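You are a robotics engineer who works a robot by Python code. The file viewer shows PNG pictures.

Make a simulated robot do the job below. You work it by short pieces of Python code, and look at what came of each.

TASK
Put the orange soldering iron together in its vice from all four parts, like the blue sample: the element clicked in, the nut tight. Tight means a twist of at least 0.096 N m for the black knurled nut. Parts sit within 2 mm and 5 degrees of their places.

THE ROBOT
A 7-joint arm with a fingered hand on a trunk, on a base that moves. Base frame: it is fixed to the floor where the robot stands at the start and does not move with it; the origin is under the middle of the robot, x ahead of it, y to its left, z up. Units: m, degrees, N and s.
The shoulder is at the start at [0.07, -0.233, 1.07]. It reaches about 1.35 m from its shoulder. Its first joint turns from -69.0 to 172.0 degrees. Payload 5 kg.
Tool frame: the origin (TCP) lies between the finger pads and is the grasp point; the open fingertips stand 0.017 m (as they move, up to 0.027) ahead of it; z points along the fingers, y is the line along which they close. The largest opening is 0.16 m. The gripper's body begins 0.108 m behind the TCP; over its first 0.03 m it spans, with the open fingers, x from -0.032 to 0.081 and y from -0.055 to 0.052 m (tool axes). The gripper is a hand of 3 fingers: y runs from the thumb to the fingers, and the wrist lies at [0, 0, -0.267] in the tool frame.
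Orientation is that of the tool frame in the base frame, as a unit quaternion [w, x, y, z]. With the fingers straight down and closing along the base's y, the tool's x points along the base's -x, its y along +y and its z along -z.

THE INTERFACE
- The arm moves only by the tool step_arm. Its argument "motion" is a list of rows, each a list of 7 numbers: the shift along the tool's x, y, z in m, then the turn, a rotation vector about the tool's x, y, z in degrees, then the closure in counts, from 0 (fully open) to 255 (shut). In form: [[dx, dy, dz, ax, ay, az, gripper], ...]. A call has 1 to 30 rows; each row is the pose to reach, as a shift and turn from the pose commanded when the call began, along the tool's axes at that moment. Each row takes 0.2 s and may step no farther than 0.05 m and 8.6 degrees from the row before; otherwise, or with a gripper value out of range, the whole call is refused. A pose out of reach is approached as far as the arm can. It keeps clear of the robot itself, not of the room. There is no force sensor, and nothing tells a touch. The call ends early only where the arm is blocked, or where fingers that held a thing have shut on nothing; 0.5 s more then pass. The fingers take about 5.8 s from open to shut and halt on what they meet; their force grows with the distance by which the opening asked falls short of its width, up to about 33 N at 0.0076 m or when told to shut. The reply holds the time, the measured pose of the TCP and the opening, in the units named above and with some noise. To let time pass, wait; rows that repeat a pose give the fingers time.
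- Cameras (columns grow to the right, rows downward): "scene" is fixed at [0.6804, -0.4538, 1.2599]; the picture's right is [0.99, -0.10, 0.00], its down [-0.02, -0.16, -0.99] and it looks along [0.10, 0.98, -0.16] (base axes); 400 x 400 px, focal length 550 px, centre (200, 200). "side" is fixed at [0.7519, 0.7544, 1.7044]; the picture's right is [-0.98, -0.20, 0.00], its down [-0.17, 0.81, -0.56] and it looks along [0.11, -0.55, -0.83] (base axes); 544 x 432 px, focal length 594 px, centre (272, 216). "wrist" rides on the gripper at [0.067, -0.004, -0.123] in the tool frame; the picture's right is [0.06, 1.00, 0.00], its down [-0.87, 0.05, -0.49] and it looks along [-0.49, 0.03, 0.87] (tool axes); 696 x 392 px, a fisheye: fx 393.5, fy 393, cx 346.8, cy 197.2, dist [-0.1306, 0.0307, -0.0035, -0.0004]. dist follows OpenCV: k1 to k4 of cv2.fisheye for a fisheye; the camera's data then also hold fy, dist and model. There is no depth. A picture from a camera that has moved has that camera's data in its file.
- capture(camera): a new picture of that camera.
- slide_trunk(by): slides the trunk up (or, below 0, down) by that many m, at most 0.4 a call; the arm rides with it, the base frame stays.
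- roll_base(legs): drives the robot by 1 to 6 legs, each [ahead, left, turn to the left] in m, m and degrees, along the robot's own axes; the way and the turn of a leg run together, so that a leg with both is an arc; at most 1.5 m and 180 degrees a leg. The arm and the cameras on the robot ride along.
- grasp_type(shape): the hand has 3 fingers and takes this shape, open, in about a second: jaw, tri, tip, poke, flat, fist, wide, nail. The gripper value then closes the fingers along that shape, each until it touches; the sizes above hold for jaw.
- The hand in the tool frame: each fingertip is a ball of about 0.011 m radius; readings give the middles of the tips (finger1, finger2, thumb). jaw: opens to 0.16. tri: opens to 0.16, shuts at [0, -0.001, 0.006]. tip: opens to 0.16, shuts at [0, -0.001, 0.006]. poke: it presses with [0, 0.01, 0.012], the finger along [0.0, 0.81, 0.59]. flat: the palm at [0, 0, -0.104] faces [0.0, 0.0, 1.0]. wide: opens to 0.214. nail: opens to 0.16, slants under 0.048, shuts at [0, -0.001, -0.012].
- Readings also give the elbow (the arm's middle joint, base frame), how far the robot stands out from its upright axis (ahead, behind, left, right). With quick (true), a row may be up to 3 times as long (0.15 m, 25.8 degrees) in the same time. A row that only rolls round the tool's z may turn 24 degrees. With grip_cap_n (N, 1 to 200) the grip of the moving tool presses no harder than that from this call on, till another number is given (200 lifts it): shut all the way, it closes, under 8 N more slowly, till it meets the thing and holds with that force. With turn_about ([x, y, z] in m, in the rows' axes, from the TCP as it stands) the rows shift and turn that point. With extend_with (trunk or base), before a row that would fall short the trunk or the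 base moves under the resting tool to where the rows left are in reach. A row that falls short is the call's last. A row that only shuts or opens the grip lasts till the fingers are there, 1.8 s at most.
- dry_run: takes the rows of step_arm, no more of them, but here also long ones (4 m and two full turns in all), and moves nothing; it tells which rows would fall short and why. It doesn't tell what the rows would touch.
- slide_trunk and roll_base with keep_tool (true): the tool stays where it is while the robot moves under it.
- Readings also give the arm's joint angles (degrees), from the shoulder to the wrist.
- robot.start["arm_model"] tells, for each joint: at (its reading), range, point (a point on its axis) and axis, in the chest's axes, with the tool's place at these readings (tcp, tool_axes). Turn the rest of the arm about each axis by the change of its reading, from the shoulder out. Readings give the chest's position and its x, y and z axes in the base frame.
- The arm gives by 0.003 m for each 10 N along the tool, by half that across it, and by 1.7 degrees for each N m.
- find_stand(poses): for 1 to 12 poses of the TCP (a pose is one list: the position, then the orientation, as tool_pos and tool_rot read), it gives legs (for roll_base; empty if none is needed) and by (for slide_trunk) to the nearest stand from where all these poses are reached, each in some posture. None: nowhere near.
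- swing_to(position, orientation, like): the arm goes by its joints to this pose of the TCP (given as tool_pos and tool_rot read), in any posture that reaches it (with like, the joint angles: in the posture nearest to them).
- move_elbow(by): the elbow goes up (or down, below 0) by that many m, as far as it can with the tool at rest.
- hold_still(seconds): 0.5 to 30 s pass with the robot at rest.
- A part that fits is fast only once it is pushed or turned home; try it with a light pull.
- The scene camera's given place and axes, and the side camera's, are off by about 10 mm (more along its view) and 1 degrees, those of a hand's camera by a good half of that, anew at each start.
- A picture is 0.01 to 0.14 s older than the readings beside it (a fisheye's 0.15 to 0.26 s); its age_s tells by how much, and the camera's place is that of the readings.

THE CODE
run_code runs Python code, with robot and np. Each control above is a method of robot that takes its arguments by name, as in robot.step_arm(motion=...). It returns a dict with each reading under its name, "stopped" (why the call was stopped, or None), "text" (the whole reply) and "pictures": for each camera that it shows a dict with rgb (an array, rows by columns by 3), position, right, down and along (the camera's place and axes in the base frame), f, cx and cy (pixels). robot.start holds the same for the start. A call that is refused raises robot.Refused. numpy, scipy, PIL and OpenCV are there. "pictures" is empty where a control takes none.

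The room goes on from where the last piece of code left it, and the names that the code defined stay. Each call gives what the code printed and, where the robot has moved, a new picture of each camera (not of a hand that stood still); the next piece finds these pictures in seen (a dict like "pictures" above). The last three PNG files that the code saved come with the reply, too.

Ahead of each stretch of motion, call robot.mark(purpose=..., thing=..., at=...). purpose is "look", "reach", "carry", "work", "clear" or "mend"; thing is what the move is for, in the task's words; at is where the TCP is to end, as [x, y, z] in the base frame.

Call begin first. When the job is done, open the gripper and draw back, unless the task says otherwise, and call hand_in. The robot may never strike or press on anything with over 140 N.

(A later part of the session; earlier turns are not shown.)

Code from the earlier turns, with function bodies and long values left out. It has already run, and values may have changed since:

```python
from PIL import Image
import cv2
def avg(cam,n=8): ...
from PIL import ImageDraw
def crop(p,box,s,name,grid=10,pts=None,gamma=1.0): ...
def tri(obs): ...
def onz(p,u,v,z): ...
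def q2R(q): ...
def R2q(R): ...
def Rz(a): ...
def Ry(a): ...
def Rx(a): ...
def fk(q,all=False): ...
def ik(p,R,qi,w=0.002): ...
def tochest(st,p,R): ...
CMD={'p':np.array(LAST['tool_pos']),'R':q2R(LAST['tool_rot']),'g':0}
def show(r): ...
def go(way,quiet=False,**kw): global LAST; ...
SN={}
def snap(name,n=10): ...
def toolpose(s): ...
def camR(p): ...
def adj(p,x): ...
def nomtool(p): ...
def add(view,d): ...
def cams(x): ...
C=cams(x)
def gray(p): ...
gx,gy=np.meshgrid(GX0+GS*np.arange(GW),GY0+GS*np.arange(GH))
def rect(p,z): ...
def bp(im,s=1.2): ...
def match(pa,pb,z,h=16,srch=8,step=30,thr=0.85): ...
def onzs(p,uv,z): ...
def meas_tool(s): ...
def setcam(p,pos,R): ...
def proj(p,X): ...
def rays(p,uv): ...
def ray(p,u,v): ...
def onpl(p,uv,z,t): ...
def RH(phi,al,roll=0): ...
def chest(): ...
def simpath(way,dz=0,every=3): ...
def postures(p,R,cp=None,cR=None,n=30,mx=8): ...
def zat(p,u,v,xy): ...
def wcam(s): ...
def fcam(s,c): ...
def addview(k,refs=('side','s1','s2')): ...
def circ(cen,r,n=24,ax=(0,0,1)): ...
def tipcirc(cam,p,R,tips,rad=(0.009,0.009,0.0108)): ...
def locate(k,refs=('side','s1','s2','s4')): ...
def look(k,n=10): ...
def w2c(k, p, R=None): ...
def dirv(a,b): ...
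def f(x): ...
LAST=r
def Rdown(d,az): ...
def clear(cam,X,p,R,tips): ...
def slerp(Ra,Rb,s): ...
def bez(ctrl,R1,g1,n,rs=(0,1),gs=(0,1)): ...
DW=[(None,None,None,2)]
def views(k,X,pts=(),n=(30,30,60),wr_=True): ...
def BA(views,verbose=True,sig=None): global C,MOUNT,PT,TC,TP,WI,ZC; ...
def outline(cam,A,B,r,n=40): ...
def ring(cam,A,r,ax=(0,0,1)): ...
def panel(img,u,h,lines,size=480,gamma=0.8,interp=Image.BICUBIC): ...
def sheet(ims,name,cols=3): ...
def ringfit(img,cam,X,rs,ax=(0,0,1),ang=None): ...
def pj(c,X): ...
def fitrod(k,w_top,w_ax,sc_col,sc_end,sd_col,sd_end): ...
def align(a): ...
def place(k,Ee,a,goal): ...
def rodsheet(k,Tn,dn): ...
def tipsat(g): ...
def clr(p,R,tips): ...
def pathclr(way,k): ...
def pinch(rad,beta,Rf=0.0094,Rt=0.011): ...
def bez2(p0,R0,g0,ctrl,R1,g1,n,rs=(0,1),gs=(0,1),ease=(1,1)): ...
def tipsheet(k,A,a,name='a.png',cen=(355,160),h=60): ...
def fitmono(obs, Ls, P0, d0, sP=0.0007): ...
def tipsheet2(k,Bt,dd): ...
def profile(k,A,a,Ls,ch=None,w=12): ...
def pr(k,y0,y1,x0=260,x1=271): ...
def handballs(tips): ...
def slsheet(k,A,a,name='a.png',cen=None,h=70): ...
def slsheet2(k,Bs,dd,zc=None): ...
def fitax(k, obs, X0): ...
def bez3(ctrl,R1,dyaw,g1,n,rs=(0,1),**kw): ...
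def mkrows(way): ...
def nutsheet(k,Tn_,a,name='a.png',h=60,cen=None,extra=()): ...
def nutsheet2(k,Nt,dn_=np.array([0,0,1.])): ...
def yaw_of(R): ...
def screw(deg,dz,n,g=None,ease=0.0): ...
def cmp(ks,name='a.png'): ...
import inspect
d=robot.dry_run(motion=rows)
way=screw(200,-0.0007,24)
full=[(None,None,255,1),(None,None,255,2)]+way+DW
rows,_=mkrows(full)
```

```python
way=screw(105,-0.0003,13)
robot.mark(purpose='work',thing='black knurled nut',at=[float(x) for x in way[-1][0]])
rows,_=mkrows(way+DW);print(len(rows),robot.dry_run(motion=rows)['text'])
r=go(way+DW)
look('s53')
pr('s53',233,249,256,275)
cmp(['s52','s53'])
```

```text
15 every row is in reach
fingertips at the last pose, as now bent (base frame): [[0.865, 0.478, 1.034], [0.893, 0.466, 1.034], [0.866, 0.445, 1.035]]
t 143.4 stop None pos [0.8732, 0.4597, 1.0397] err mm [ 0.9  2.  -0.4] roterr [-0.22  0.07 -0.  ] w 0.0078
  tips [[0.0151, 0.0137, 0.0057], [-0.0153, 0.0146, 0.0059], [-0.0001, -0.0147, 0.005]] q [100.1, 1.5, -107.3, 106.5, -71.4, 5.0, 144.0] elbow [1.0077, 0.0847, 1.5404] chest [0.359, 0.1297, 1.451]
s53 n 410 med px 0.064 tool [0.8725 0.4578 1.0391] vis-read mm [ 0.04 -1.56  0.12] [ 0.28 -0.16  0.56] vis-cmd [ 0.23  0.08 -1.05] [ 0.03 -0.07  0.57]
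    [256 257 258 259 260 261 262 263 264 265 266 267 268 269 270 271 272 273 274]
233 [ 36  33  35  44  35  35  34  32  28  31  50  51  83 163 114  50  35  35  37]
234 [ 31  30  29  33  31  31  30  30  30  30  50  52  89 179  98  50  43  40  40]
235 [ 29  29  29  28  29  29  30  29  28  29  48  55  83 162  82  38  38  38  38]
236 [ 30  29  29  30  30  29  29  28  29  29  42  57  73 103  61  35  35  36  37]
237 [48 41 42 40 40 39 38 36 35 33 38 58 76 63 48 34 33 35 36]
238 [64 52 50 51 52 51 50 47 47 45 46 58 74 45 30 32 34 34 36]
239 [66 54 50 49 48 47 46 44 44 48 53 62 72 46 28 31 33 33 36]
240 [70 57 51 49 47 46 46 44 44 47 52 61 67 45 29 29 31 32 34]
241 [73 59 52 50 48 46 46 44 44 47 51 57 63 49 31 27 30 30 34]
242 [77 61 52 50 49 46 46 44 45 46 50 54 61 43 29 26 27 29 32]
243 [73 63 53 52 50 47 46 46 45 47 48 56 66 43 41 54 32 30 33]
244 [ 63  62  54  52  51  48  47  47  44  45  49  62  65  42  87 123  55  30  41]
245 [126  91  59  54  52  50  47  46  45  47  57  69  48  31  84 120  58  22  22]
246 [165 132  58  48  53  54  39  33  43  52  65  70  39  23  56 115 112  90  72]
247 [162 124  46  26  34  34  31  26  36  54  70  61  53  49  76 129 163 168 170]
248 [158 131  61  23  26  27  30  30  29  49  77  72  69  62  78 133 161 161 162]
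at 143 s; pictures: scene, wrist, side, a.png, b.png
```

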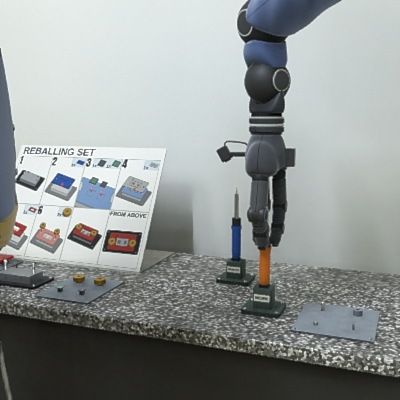

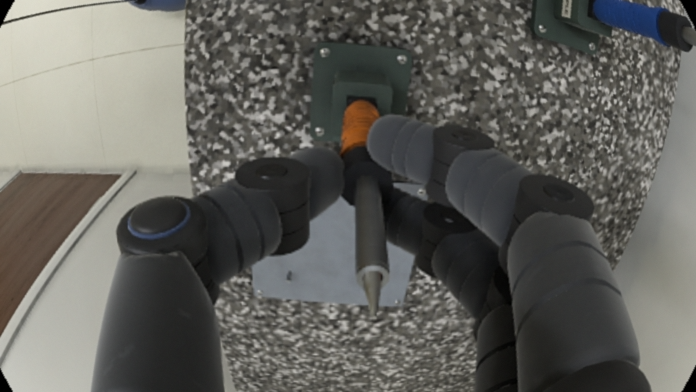

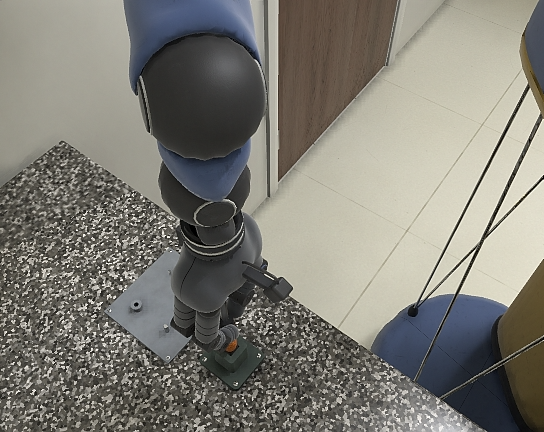

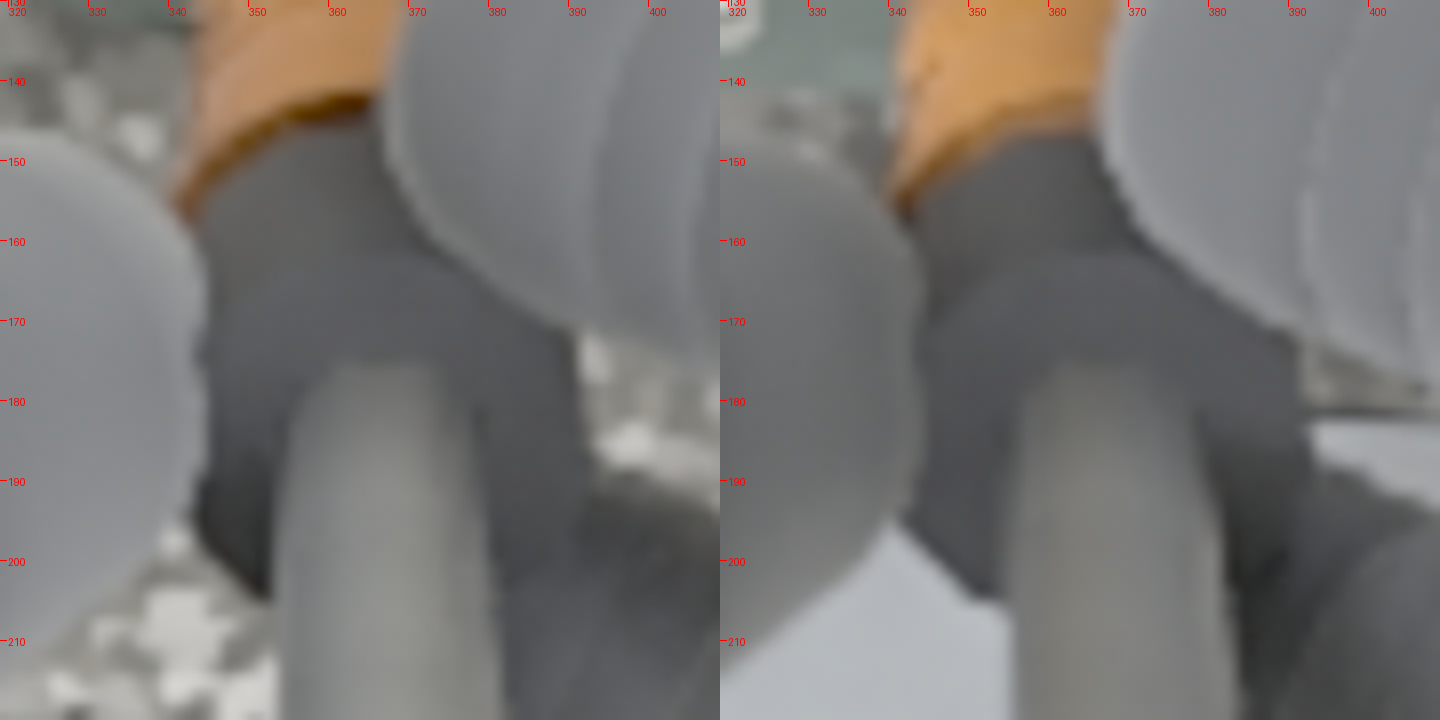

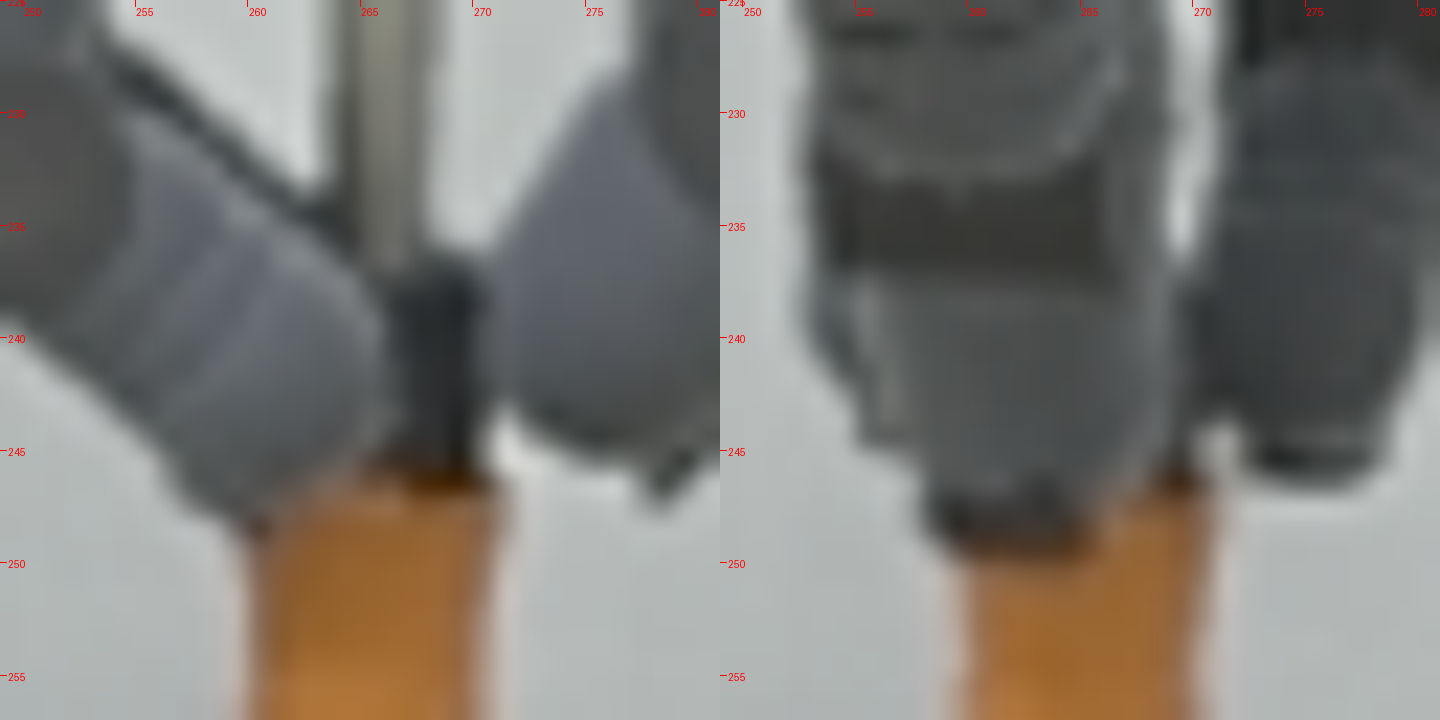

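```python
way=screw(17,0,2)
robot.mark(purpose='work',thing='black knurled nut',at=[float(x) for x in way[-1][0]])
rows,_=mkrows(way+DW);print(len(rows),robot.dry_run(motion=rows)['text'])
r=go(way+DW)
look('s54')
locate('s50')
cmp(['s50','s54'])
```

```text
4 every row is in reach
fingertips at the last pose, as now bent (base frame): [[0.87, 0.48, 1.034], [0.893, 0.461, 1.034], [0.862, 0.448, 1.035]]
t 144.5 stop None pos [0.8718, 0.4599, 1.0404] err mm [0.6 1.4 0.3] roterr [-0.17  0.18  0.23] w 0.0078
  tips [[0.0151, 0.0137, 0.0057], [-0.0153, 0.0146, 0.0059], [-0.0001, -0.0147, 0.005]] q [101.7, 1.1, -108.9, 106.8, -69.1, 6.1, 161.5] elbow [1.0038, 0.0839, 1.5519] chest [0.3589, 0.1288, 1.4499]
s54 n 404 med px 0.077 tool [0.8716 0.4581 1.0391] vis-read mm [ 0.71 -1.72 -0.69] [ 0.03 -0.05 -0.01] vis-cmd [ 0.35 -0.36 -0.95] [-0.14  0.17  0.19]
s50 n 408 med px 0.073 tool [0.8708 0.4589 1.0398] vis-read mm [-0.97 -0.69 -0.54] [-0.03 -0.07  0.44] vis-cmd [-0.38  0.48 -1.35] [ 0.14 -0.24  0.42]
at 145 s; pictures: scene, wrist, side, a.png, b.png
```

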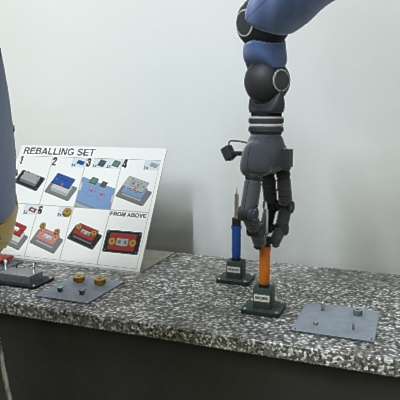

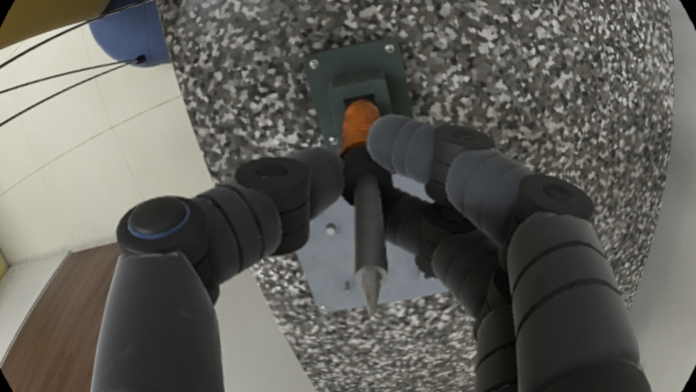

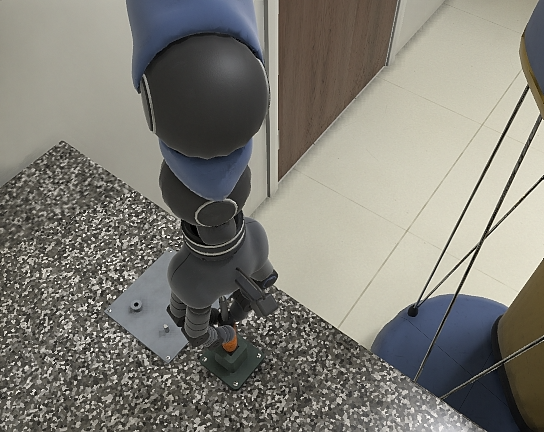

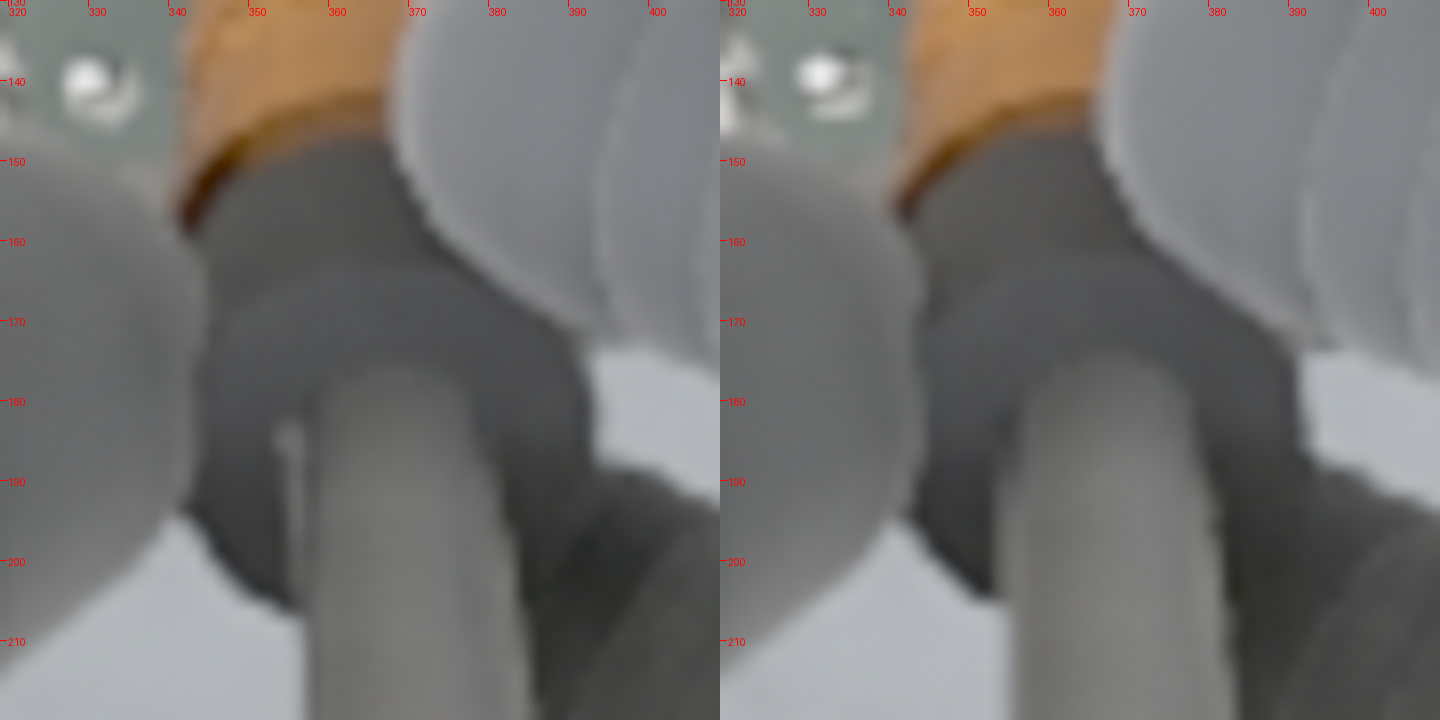

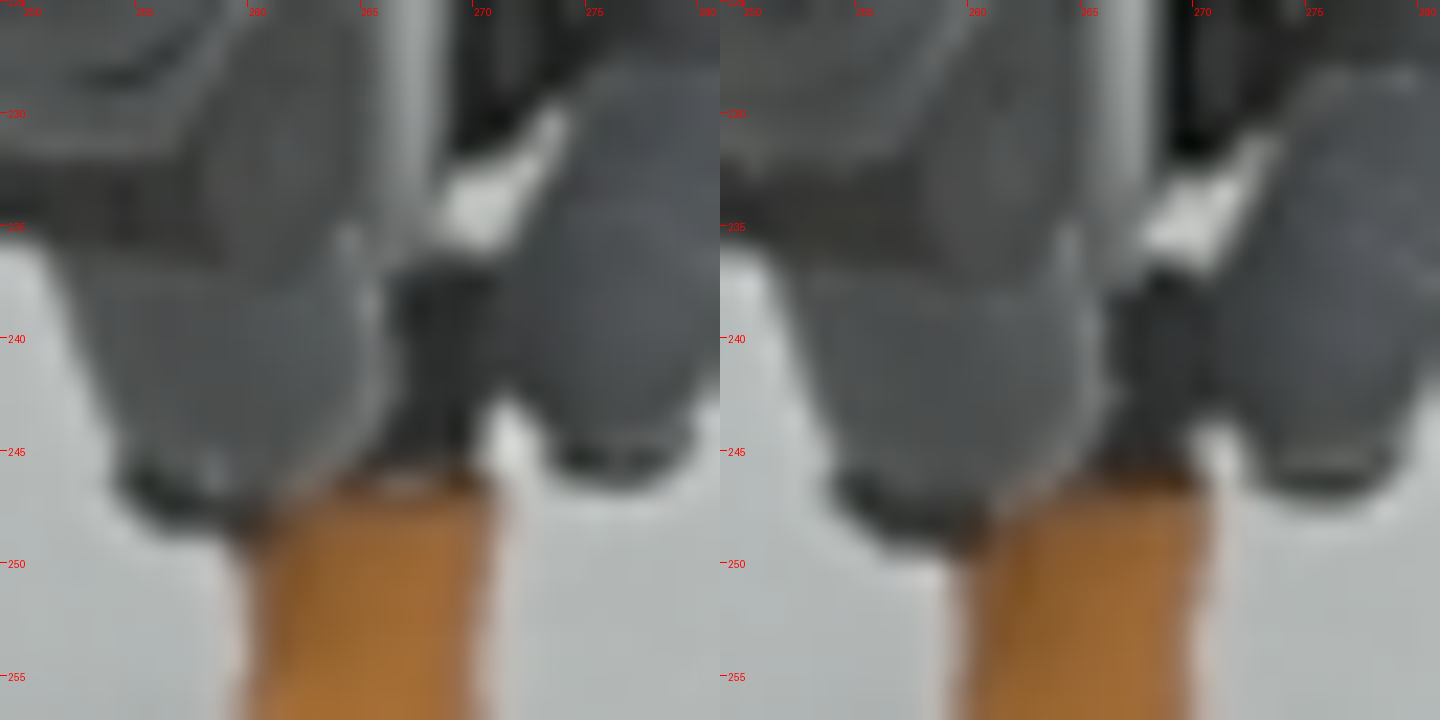

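```python
way=[(None,None,219,1)]+screw(-322,0,18,ease=0.4)+DW
rows,_=mkrows(way)
d=robot.dry_run(motion=rows);print(d['text'])
robot.mark(purpose='work',thing='black knurled nut',at=[float(x) for x in way[-2][0]])
r=go(way,quick=True)
look('s55')
pr('s55',233,249,256,275)
cmp(['s51','s55'])
```

```text
every row is in reach
fingertips at the last pose, as now bent (base frame): [[0.881, 0.479, 1.034], [0.888, 0.45, 1.034], [0.856, 0.459, 1.035]]
t 149.8 stop None pos [0.8703, 0.4635, 1.0407] err mm [0.4 2.5 0.6] roterr [-0.01  0.19  0.21] w 0.023
  tips [[0.0151, 0.0216, 0.0057], [-0.015, 0.0221, 0.0053], [-0.0001, -0.0225, 0.0054]] q [118.1, -7.5, -127.5, 108.9, -43.1, 14.7, -152.3] elbow [0.934, 0.149, 1.6878] chest [0.3586, 0.1306, 1.4498]
s55 n 369 med px 0.06 tool [0.8697 0.4609 1.0396] vis-read mm [-0.85 -2.82 -0.52] [-0.   -0.2  -0.17] vis-cmd [-0.22 -0.11 -0.55] [ 0.07  0.01 -0.  ]
    [256 257 258 259 260 261 262 263 264 265 266 267 268 269 270 271 272 273 274]
233 [172 169 168 171 173 177 168  77  72 104 115 109  55  21  27  29  28  33  32]
234 [173 170 169 174 176 181 170  76  69  98 106  97  36  17  25  28  27  26  26]
235 [173 174 172 177 180 184 157  68  72  97 102  92  36  17  23  25  24  23  44]
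236 [154 174 176 160 104  83  71  42  75  96  99  90  46  32  24  18  19  39  84]
237 [128 178 178 124  53  39  45  49  80  83  70  67  42  38  39  16  25  72  98]
238 [ 94 182 182 114  39  30  37  41  47  46  37  37  30  29  36  15  47  99  91]
239 [ 82 175 184 115  38  29  37  38  38  37  35  33  29  27  31  30  83  94  80]
240 [ 80 173 185 104  32  31  38  39  39  39  37  34  31  29  32  35  90  85  74]
241 [ 81 175 185 102  32  30  37  38  40  38  35  33  29  28  33  35  91  79  70]
242 [ 94 180 183 101  33  32  37  39  39  38  36  33  29  28  34  29  78  74  67]
243 [137 176 180 103  34  32  38  39  39  38  37  34  29  26  32  23  63  67  62]
244 [169 174 177 102  34  30  36  38  38  37  36  34  27  25  51  83  90  79  57]
245 [168 169 175 100  32  29  36  37  36  35  35  30  25  36 110 194 187 148  83]
246 [162 166 161  76  36  47  54  51  56  56  54  42  38  35  77 169 177 172 149]
247 [161 166 160  88  73  85  87  82  88  89  85  75  66  57  84 163 169 167 171]
248 [160 165 159  91  78  88  94 100  99  97  92  87  83  69  87 163 167 163 165]
at 150 s; pictures: scene, wrist, side, a.png, b.png
```

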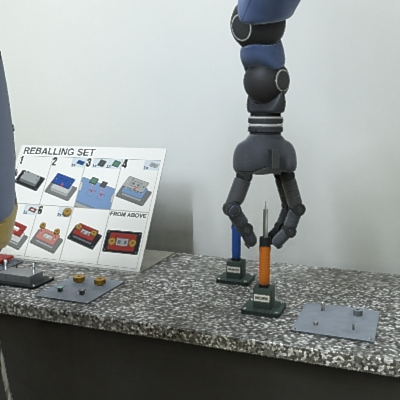

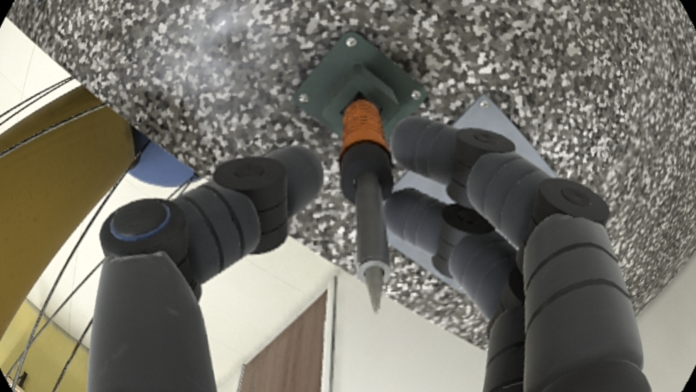

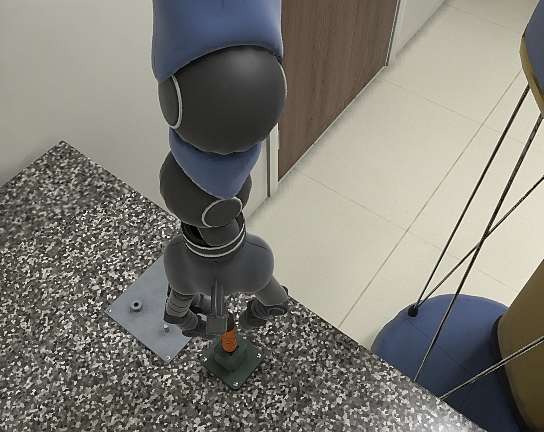

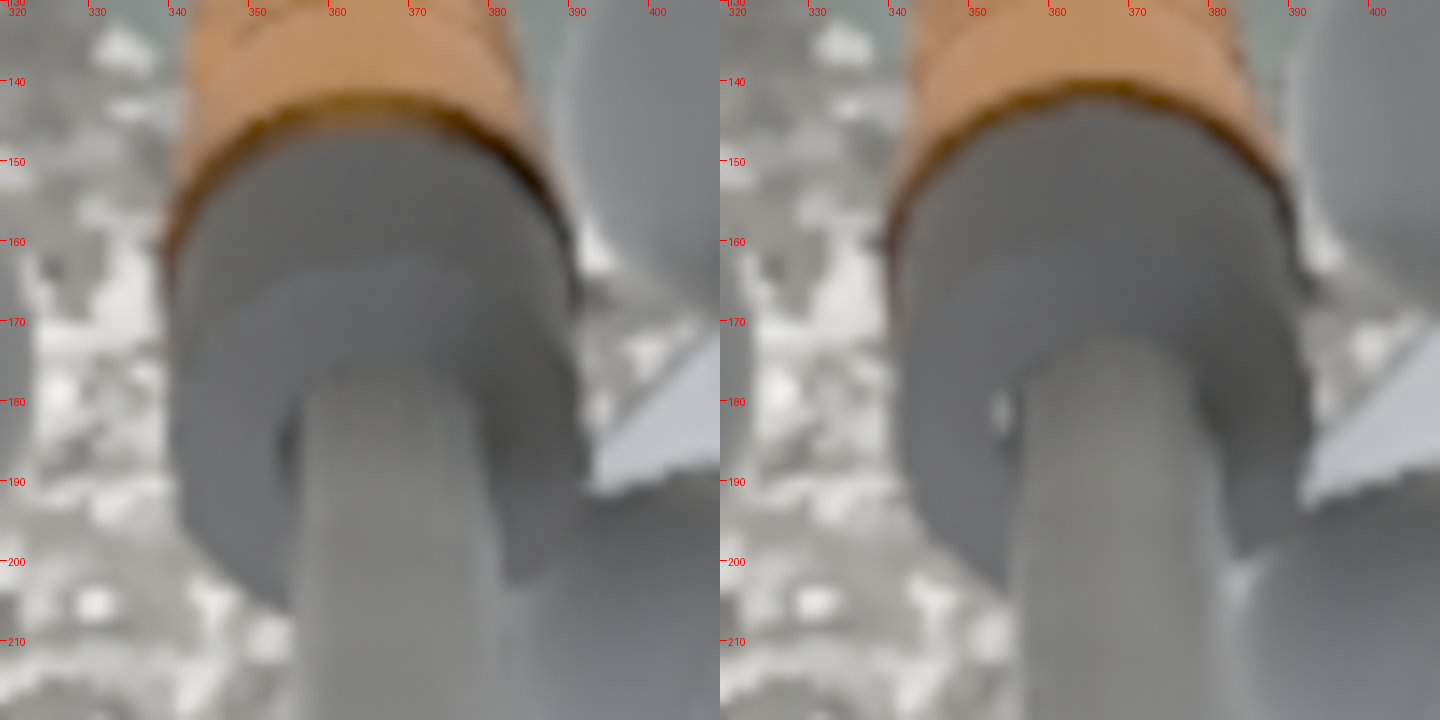

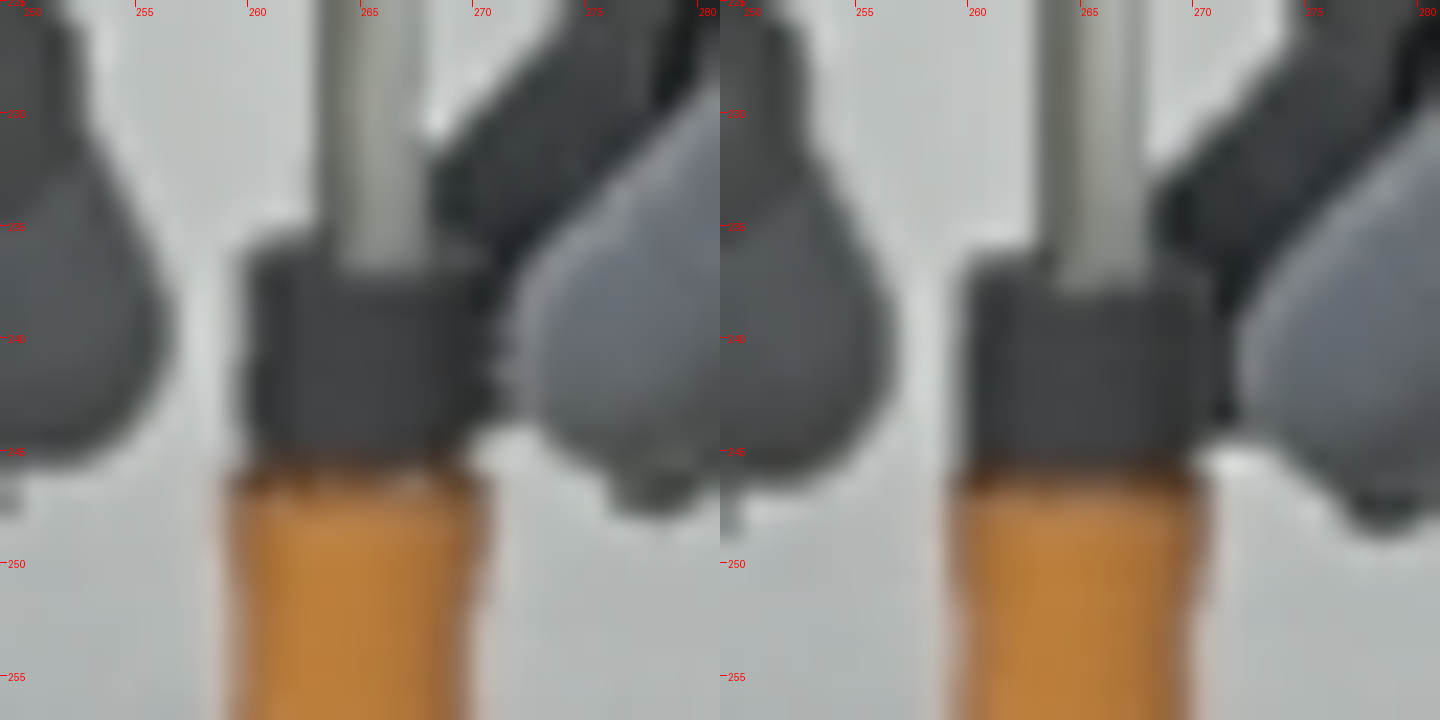

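```python
robot.mark(purpose='work',thing='black knurled nut',at=[float(x) for x in screw(75,0,9)[-1][0]])
r=go([(None,None,255,1),(None,None,255,2)],grip_cap_n=10)
look('s56')
way=screw(75,0.0,9)
rows,_=mkrows(way+DW);print(len(rows),robot.dry_run(motion=rows)['text'])
r=go(way+DW)
look('s57')
cmp(['s56','s57'])
```

```text
t 151.4 stop None pos [0.8703, 0.4636, 1.0405] err mm [0.4 2.6 0.4] roterr [0.01 0.03 0.05] w 0.0078
  tips [[0.0152, 0.0136, 0.0064], [-0.0152, 0.0152, 0.0061], [0.0, -0.0158, 0.0056]] q [118.1, -7.5, -127.5, 108.9, -43.1, 14.6, -152.2] elbow [0.934, 0.149, 1.6878] chest [0.3587, 0.1307, 1.4497]
s56 n 381 med px 0.055 tool [0.8701 0.4616 1.0388] vis-read mm [-0.42 -2.2  -1.04] [ 0.01 -0.11 -0.05] vis-cmd [ 0.25  0.62 -1.27] [ 0.1 -0.   0. ]
11 every row is in reach
fingertips at the last pose, as now bent (base frame): [[0.892, 0.46, 1.034], [0.866, 0.447, 1.034], [0.867, 0.48, 1.035]]
t 153.7 stop None pos [0.8728, 0.4677, 1.0395] err mm [ 0.3  2.  -0.6] roterr [-0.13  0.2   0.03] w 0.0077
  tips [[0.0152, 0.0136, 0.0064], [-0.0152, 0.0152, 0.0061], [0.0, -0.0158, 0.0056]] q [110.5, -3.1, -119.1, 107.3, -55.5, 11.2, -81.7] elbow [0.9747, 0.1173, 1.6309] chest [0.3585, 0.1291, 1.4498]
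s57 n 190 med px 0.041 tool [0.8722 0.4656 1.0391] vis-read mm [-0.99 -1.92 -0.23] [ 0.03 -0.27  0.42] vis-cmd [-0.28 -0.05 -1.04] [-0.13 -0.13  0.46]
at 154 s; pictures: scene, wrist, side, a.png, b.png
```

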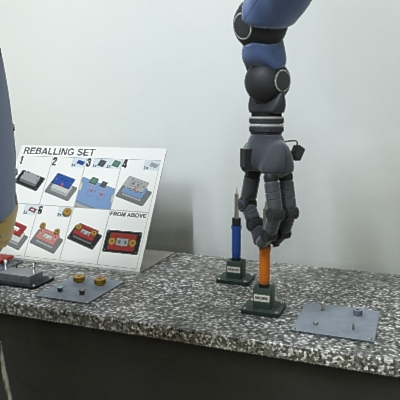

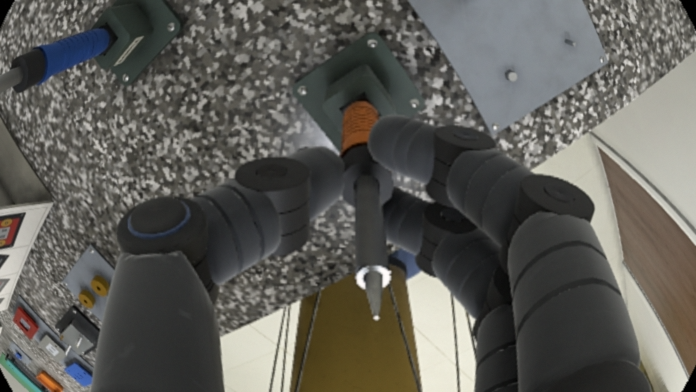

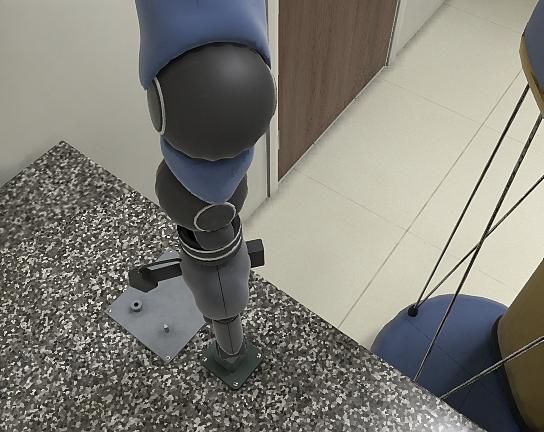

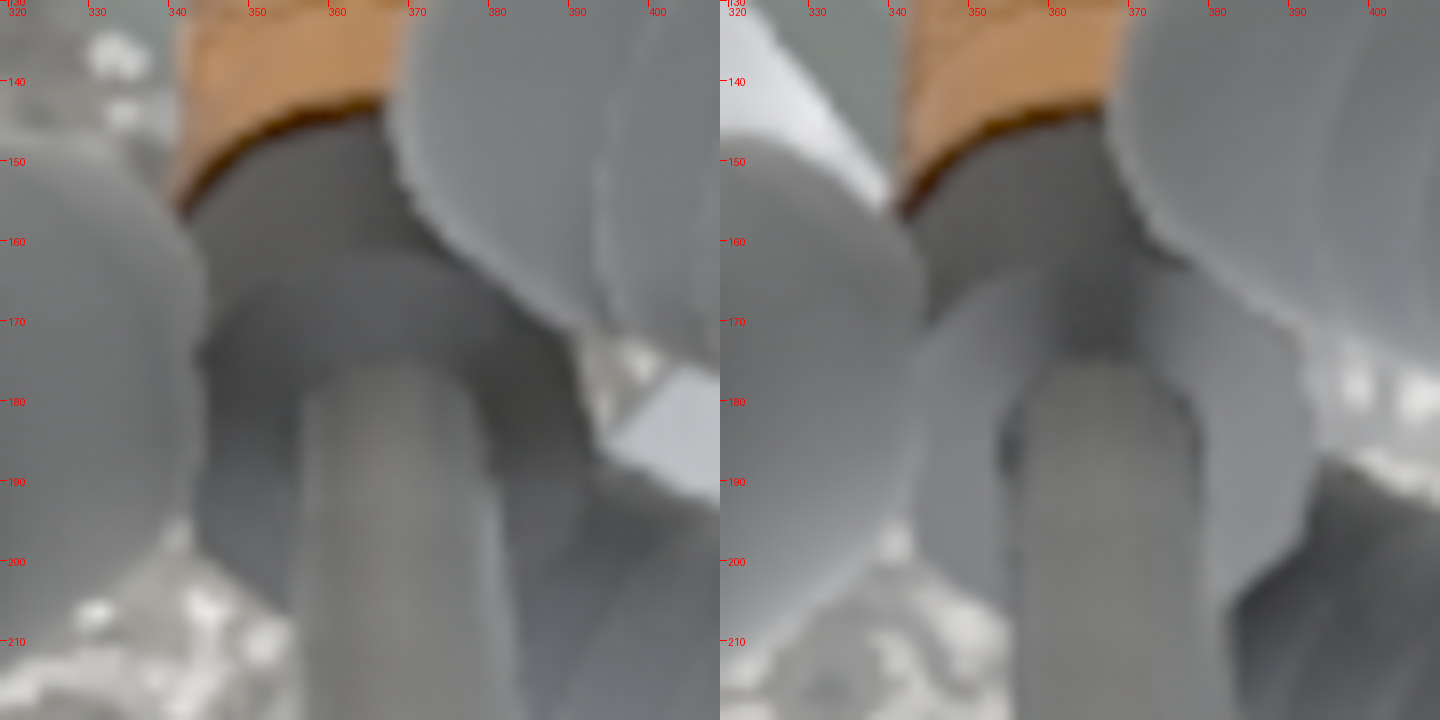

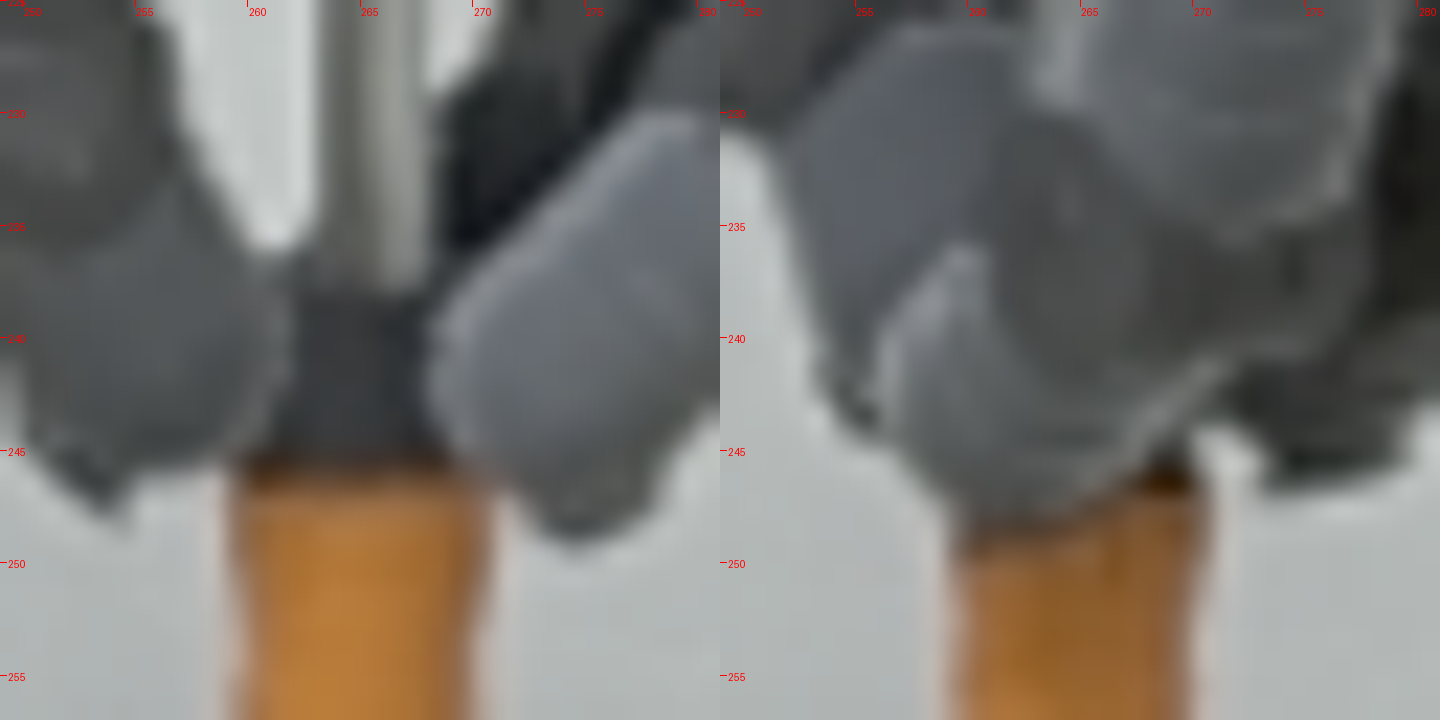

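```python
from scipy.ndimage import map_coordinates,gaussian_filter
from scipy.optimize import minimize
def rect(k,zt,h=0.013,n=520,cen=(0,0.0044)):
    p,R=TP[k];c=C[k]
    t=np.linspace(-h,h,n);Y,X=np.meshgrid(t+cen[1],-t+cen[0])
    P=p+np.stack([X,Y,np.full_like(X,zt)],-1).reshape(-1,3)@R.T
    U=proj(c,P);g=np.log(gray(SN[k]['wrist'])+5)
    return map_coordinates(g,[U[:,1]-.5,U[:,0]-.5],order=3).reshape(n,n)
def edgeimg(k):
    a=rect(k,0.0);gy,gx=np.gradient(gaussian_filter(a,3));m=np.hypot(gx,gy)
    m=np.clip(m/0.02,0,1)**.6
    im=Image.fromarray((m*255).astype(np.uint8)).convert('RGB');ImageDraw.Draw(im).text((5,5),k,fill=(255,0,0));return im
sheet([edgeimg(k) for k in ['s52','s53','s54','s55','s56','s57']],'a.png',3)
```

```text
at 154 s; pictures: a.png
```

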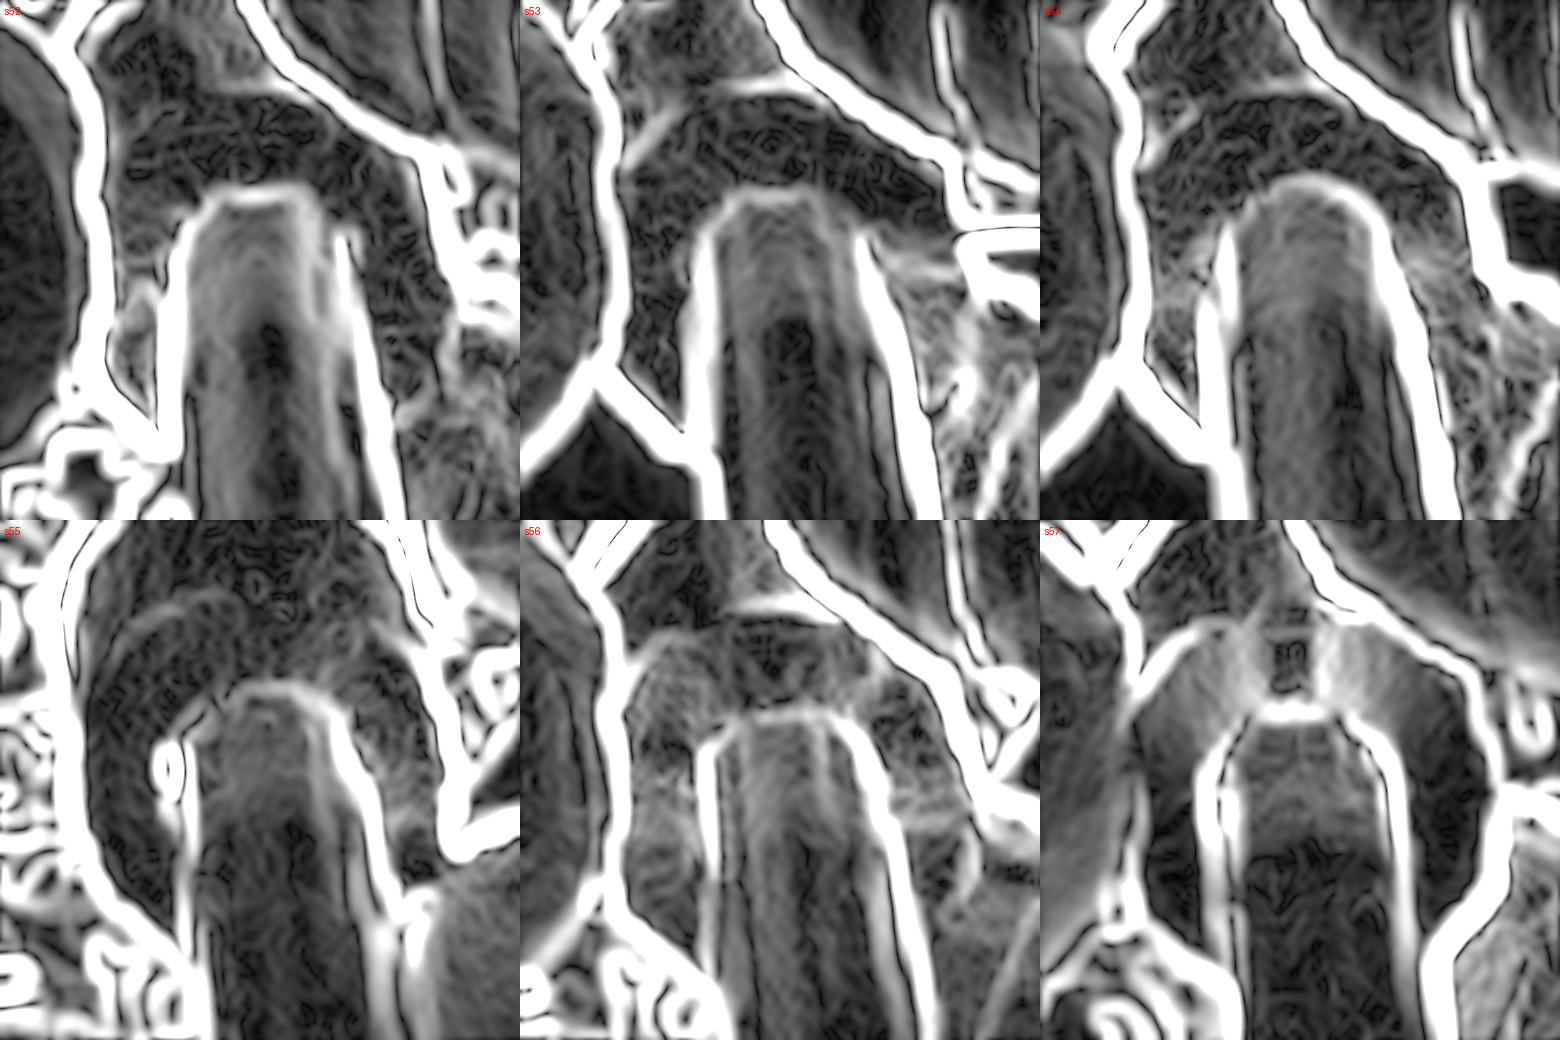

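```python
def polypts(cx,cy,r,ph,angs):
    a=np.radians(angs);rel=(angs-ph)%30-15;nrm=np.radians(angs-rel)
    rr=r*np.cos(np.radians(15))/np.cos(np.radians(rel))
    return np.c_[cx+rr*np.cos(a),cy+rr*np.sin(a)],np.c_[np.cos(nrm),np.sin(nrm)]
VIS=np.r_[np.arange(-26,48,.5),np.arange(119,146,.5),np.arange(215,285,.5)]
def phase(k,draw=True):
    a=rect(k,0.0);gy,gx=np.gradient(gaussian_filter(a,3))
    def sc(x,ph):
        P,N=polypts(x[0],x[1],x[2],ph,VIS)
        GX=map_coordinates(gx,[P[:,1],P[:,0]],order=1);GY=map_coordinates(gy,[P[:,1],P[:,0]],order=1)
        gn=abs(GX*N[:,0]+GY*N[:,1]);m=np.hypot(GX,GY)+1e-6
        return -np.mean(gn**.5*(gn/m)**16)
    res=[]
    for ph in np.arange(0,30,2.):
        best=min((minimize(sc,[cx0,cy0,188],args=(ph,),method='Nelder-Mead',options=dict(xatol=.3,fatol=1e-4,initial_simplex=np.array([cx0,cy0,188.])+np.r_[np.zeros((1,3)),5*np.eye(3)])) for cx0,cy0 in[(265,268)]),key=lambda s:s.fun)
        res.append((best.fun,ph,*best.x))
    res=np.array(res);b=res[res[:,0].argmin()]
    print(k,'phase',b[1],b[2:].round(0),(-res[:,0]*1000).round().astype(int))
    g=a-a.min();g=np.clip((a-np.percentile(a,2))/(np.percentile(a,95)-np.percentile(a,2)),0,1)
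    im=Image.fromarray((g*255).astype(np.uint8)).convert('RGB');dr=ImageDraw.Draw(im);dr.text((5,5),k,fill=(255,0,0))
    for i in range(12):
        t=np.radians(b[1]+30*i);x,y=b[2]+b[4]*np.cos(t),b[3]+b[4]*np.sin(t);dr.ellipse([x-2,y-2,x+2,y+2],fill=(255,0,0))
    return im
sheet([phase(k) for k in ['s52','s53','s54','s55','s56','s57']],'a.png',3)
```

```text
s52 phase 2.0 [259. 280. 198.] [92 95 92 88 82 76 72 69 69 74 52 52 50 50 88]
s53 phase 0.0 [260. 278. 198.] [96 59 94 57 56 55 54 50 67 69 72 74 77 51 91]
s54 phase 2.0 [257. 275. 195.] [ 71 111 106  96  86  82  80  76  76  80  85  86  89  64  68]
s55 phase 28.0 [262. 257. 196.] [90 86 82 76 75 76 74 72 75 76 79 82 85 89 91]
s56 phase 28.0 [261. 279. 200.] [ 99  95  90  86  81  74  76  79  82  87  91  96  99 100 101]
s57 phase 24.0 [265. 283. 205.] [105  96  92  87  80  78  79  83  91 103 113 119 120 116 111]
at 154 s; pictures: a.png
```

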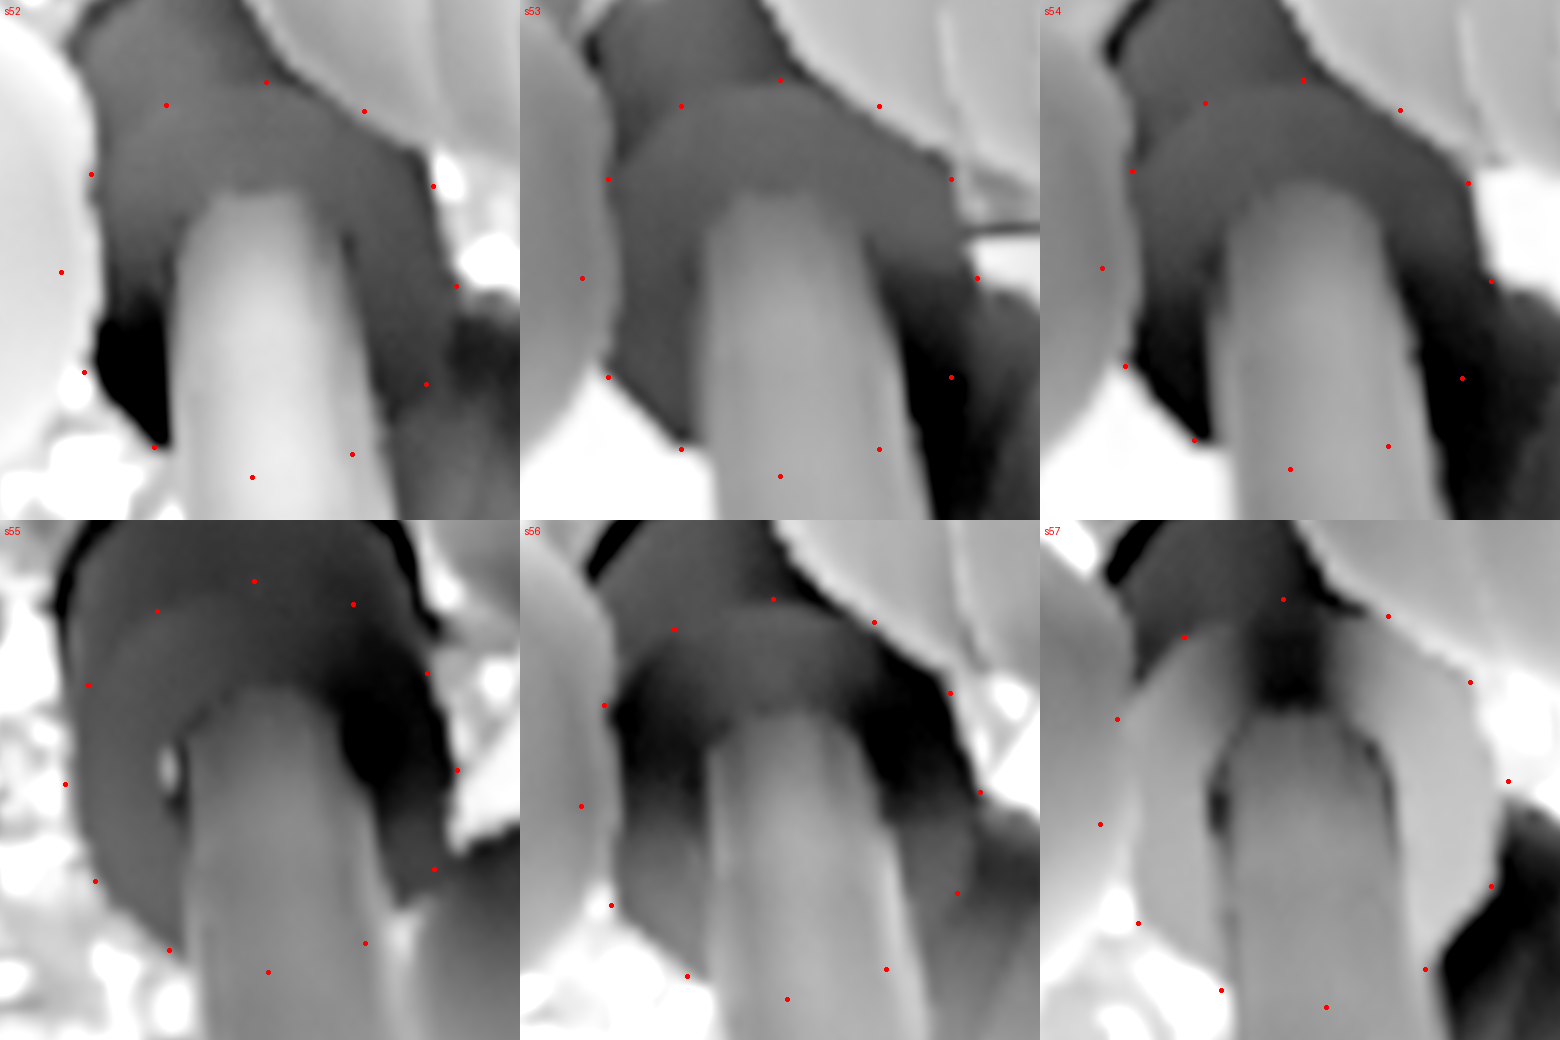

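```python
way=screw(42,0.0,5)
robot.mark(purpose='work',thing='black knurled nut',at=[float(x) for x in way[-1][0]])
r=go(way+DW)
look('s58')
sheet([phase(k) for k in ['s56','s57','s58']],'c.png',3)
cmp(['s57','s58'])
```

```text
t 155.4 stop None pos [0.8767, 0.4674, 1.04] err mm [ 1.1  1.6 -0.1] roterr [0.16 0.29 0.05] w 0.0078
  tips [[0.0152, 0.0136, 0.0064], [-0.0152, 0.0152, 0.0061], [0.0, -0.0158, 0.0056]] q [107.1, -1.2, -115.2, 106.7, -60.6, 9.2, -41.7] elbow [0.989, 0.1042, 1.5982] chest [0.3585, 0.1293, 1.4498]
Traceback (most recent call last):
  File "code22", line 60, in look
    snap(k,n);return locate(k)
                     ~~~~~~^^^
  File "code22", line 51, in locate
    m=match(C[a],c,ZC,thr=0.85,srch=12 if it==0 else 3,step=30 if it==0 else 20)
  File "code12", line 14, in match
    A,oa=rect(pa,z);B,ob=rect(pb,z);A0=A;A=bp(A);B=bp(B);out=[]
         ~~~~^^^^^^
  File "code89", line 4, in rect
    p,R=TP[k];c=C[k]
        ~~^^^
TypeError: unhashable type: 'dict'
at 155 s; pictures: scene, wrist, side
```

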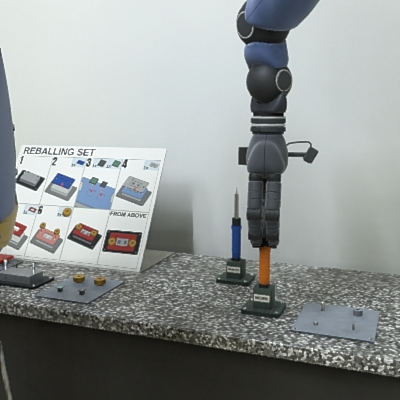

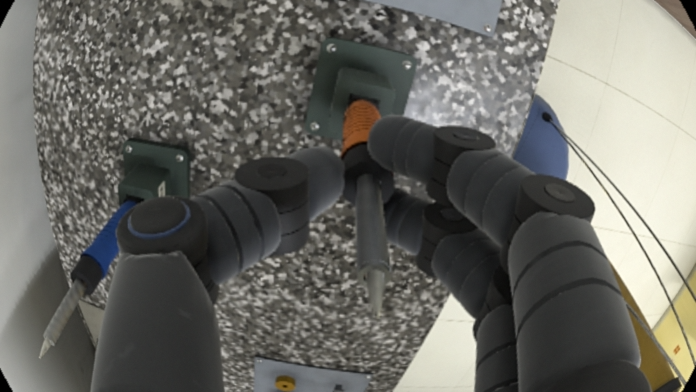

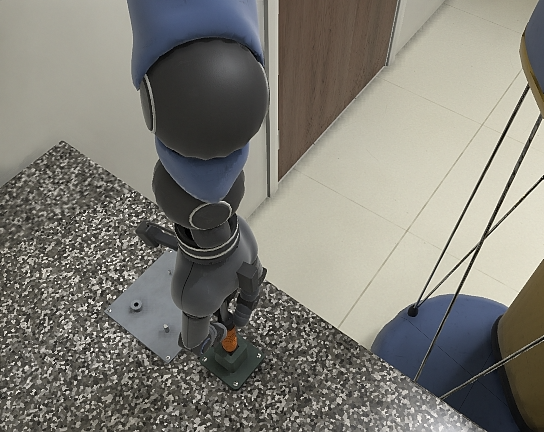

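```python
nrect=rect
def rect(p,z):
    X=np.stack([gx,gy,np.full_like(gx,z)],-1);uv=proj(p,X).astype(np.float32)-0.5
    g=gray(p);im=cv2.remap(g,uv[...,0],uv[...,1],cv2.INTER_CUBIC,borderValue=0)
    ok=(uv[...,0]>3)&(uv[...,1]>3)&(uv[...,0]<g.shape[1]-4)&(uv[...,1]<g.shape[0]-4)&((X-p['position'])@p['along']>0.02)&(gx*0.437+gy*0.899>0.675)
    return im,ok
exec(inspect.getsource(phase).replace('a=rect(','a=nrect('))
locate('s58')
sheet([phase(k) for k in ['s56','s57','s58']],'c.png',3)
cmp(['s57','s58'])
```

```text
s58 n 212 med px 0.065 tool [0.8753 0.4662 1.0394] vis-read mm [-1.18 -0.51 -0.14] [-0.12 -0.05  0.03] vis-cmd [-0.34  0.43 -0.65] [-0.05  0.18  0.11]
s56 phase 28.0 [261. 279. 200.] [ 99  95  90  86  81  74  76  79  82  87  91  96  99 100 101]
s57 phase 24.0 [265. 283. 205.] [105  96  92  87  80  78  79  83  91 103 113 119 120 116 111]
s58 phase 6.0 [267. 281. 203.] [87 89 95 99 96 95 94 82 80 80 77 75 76 78 81]
at 155 s; pictures: c.png, a.png, b.png
```

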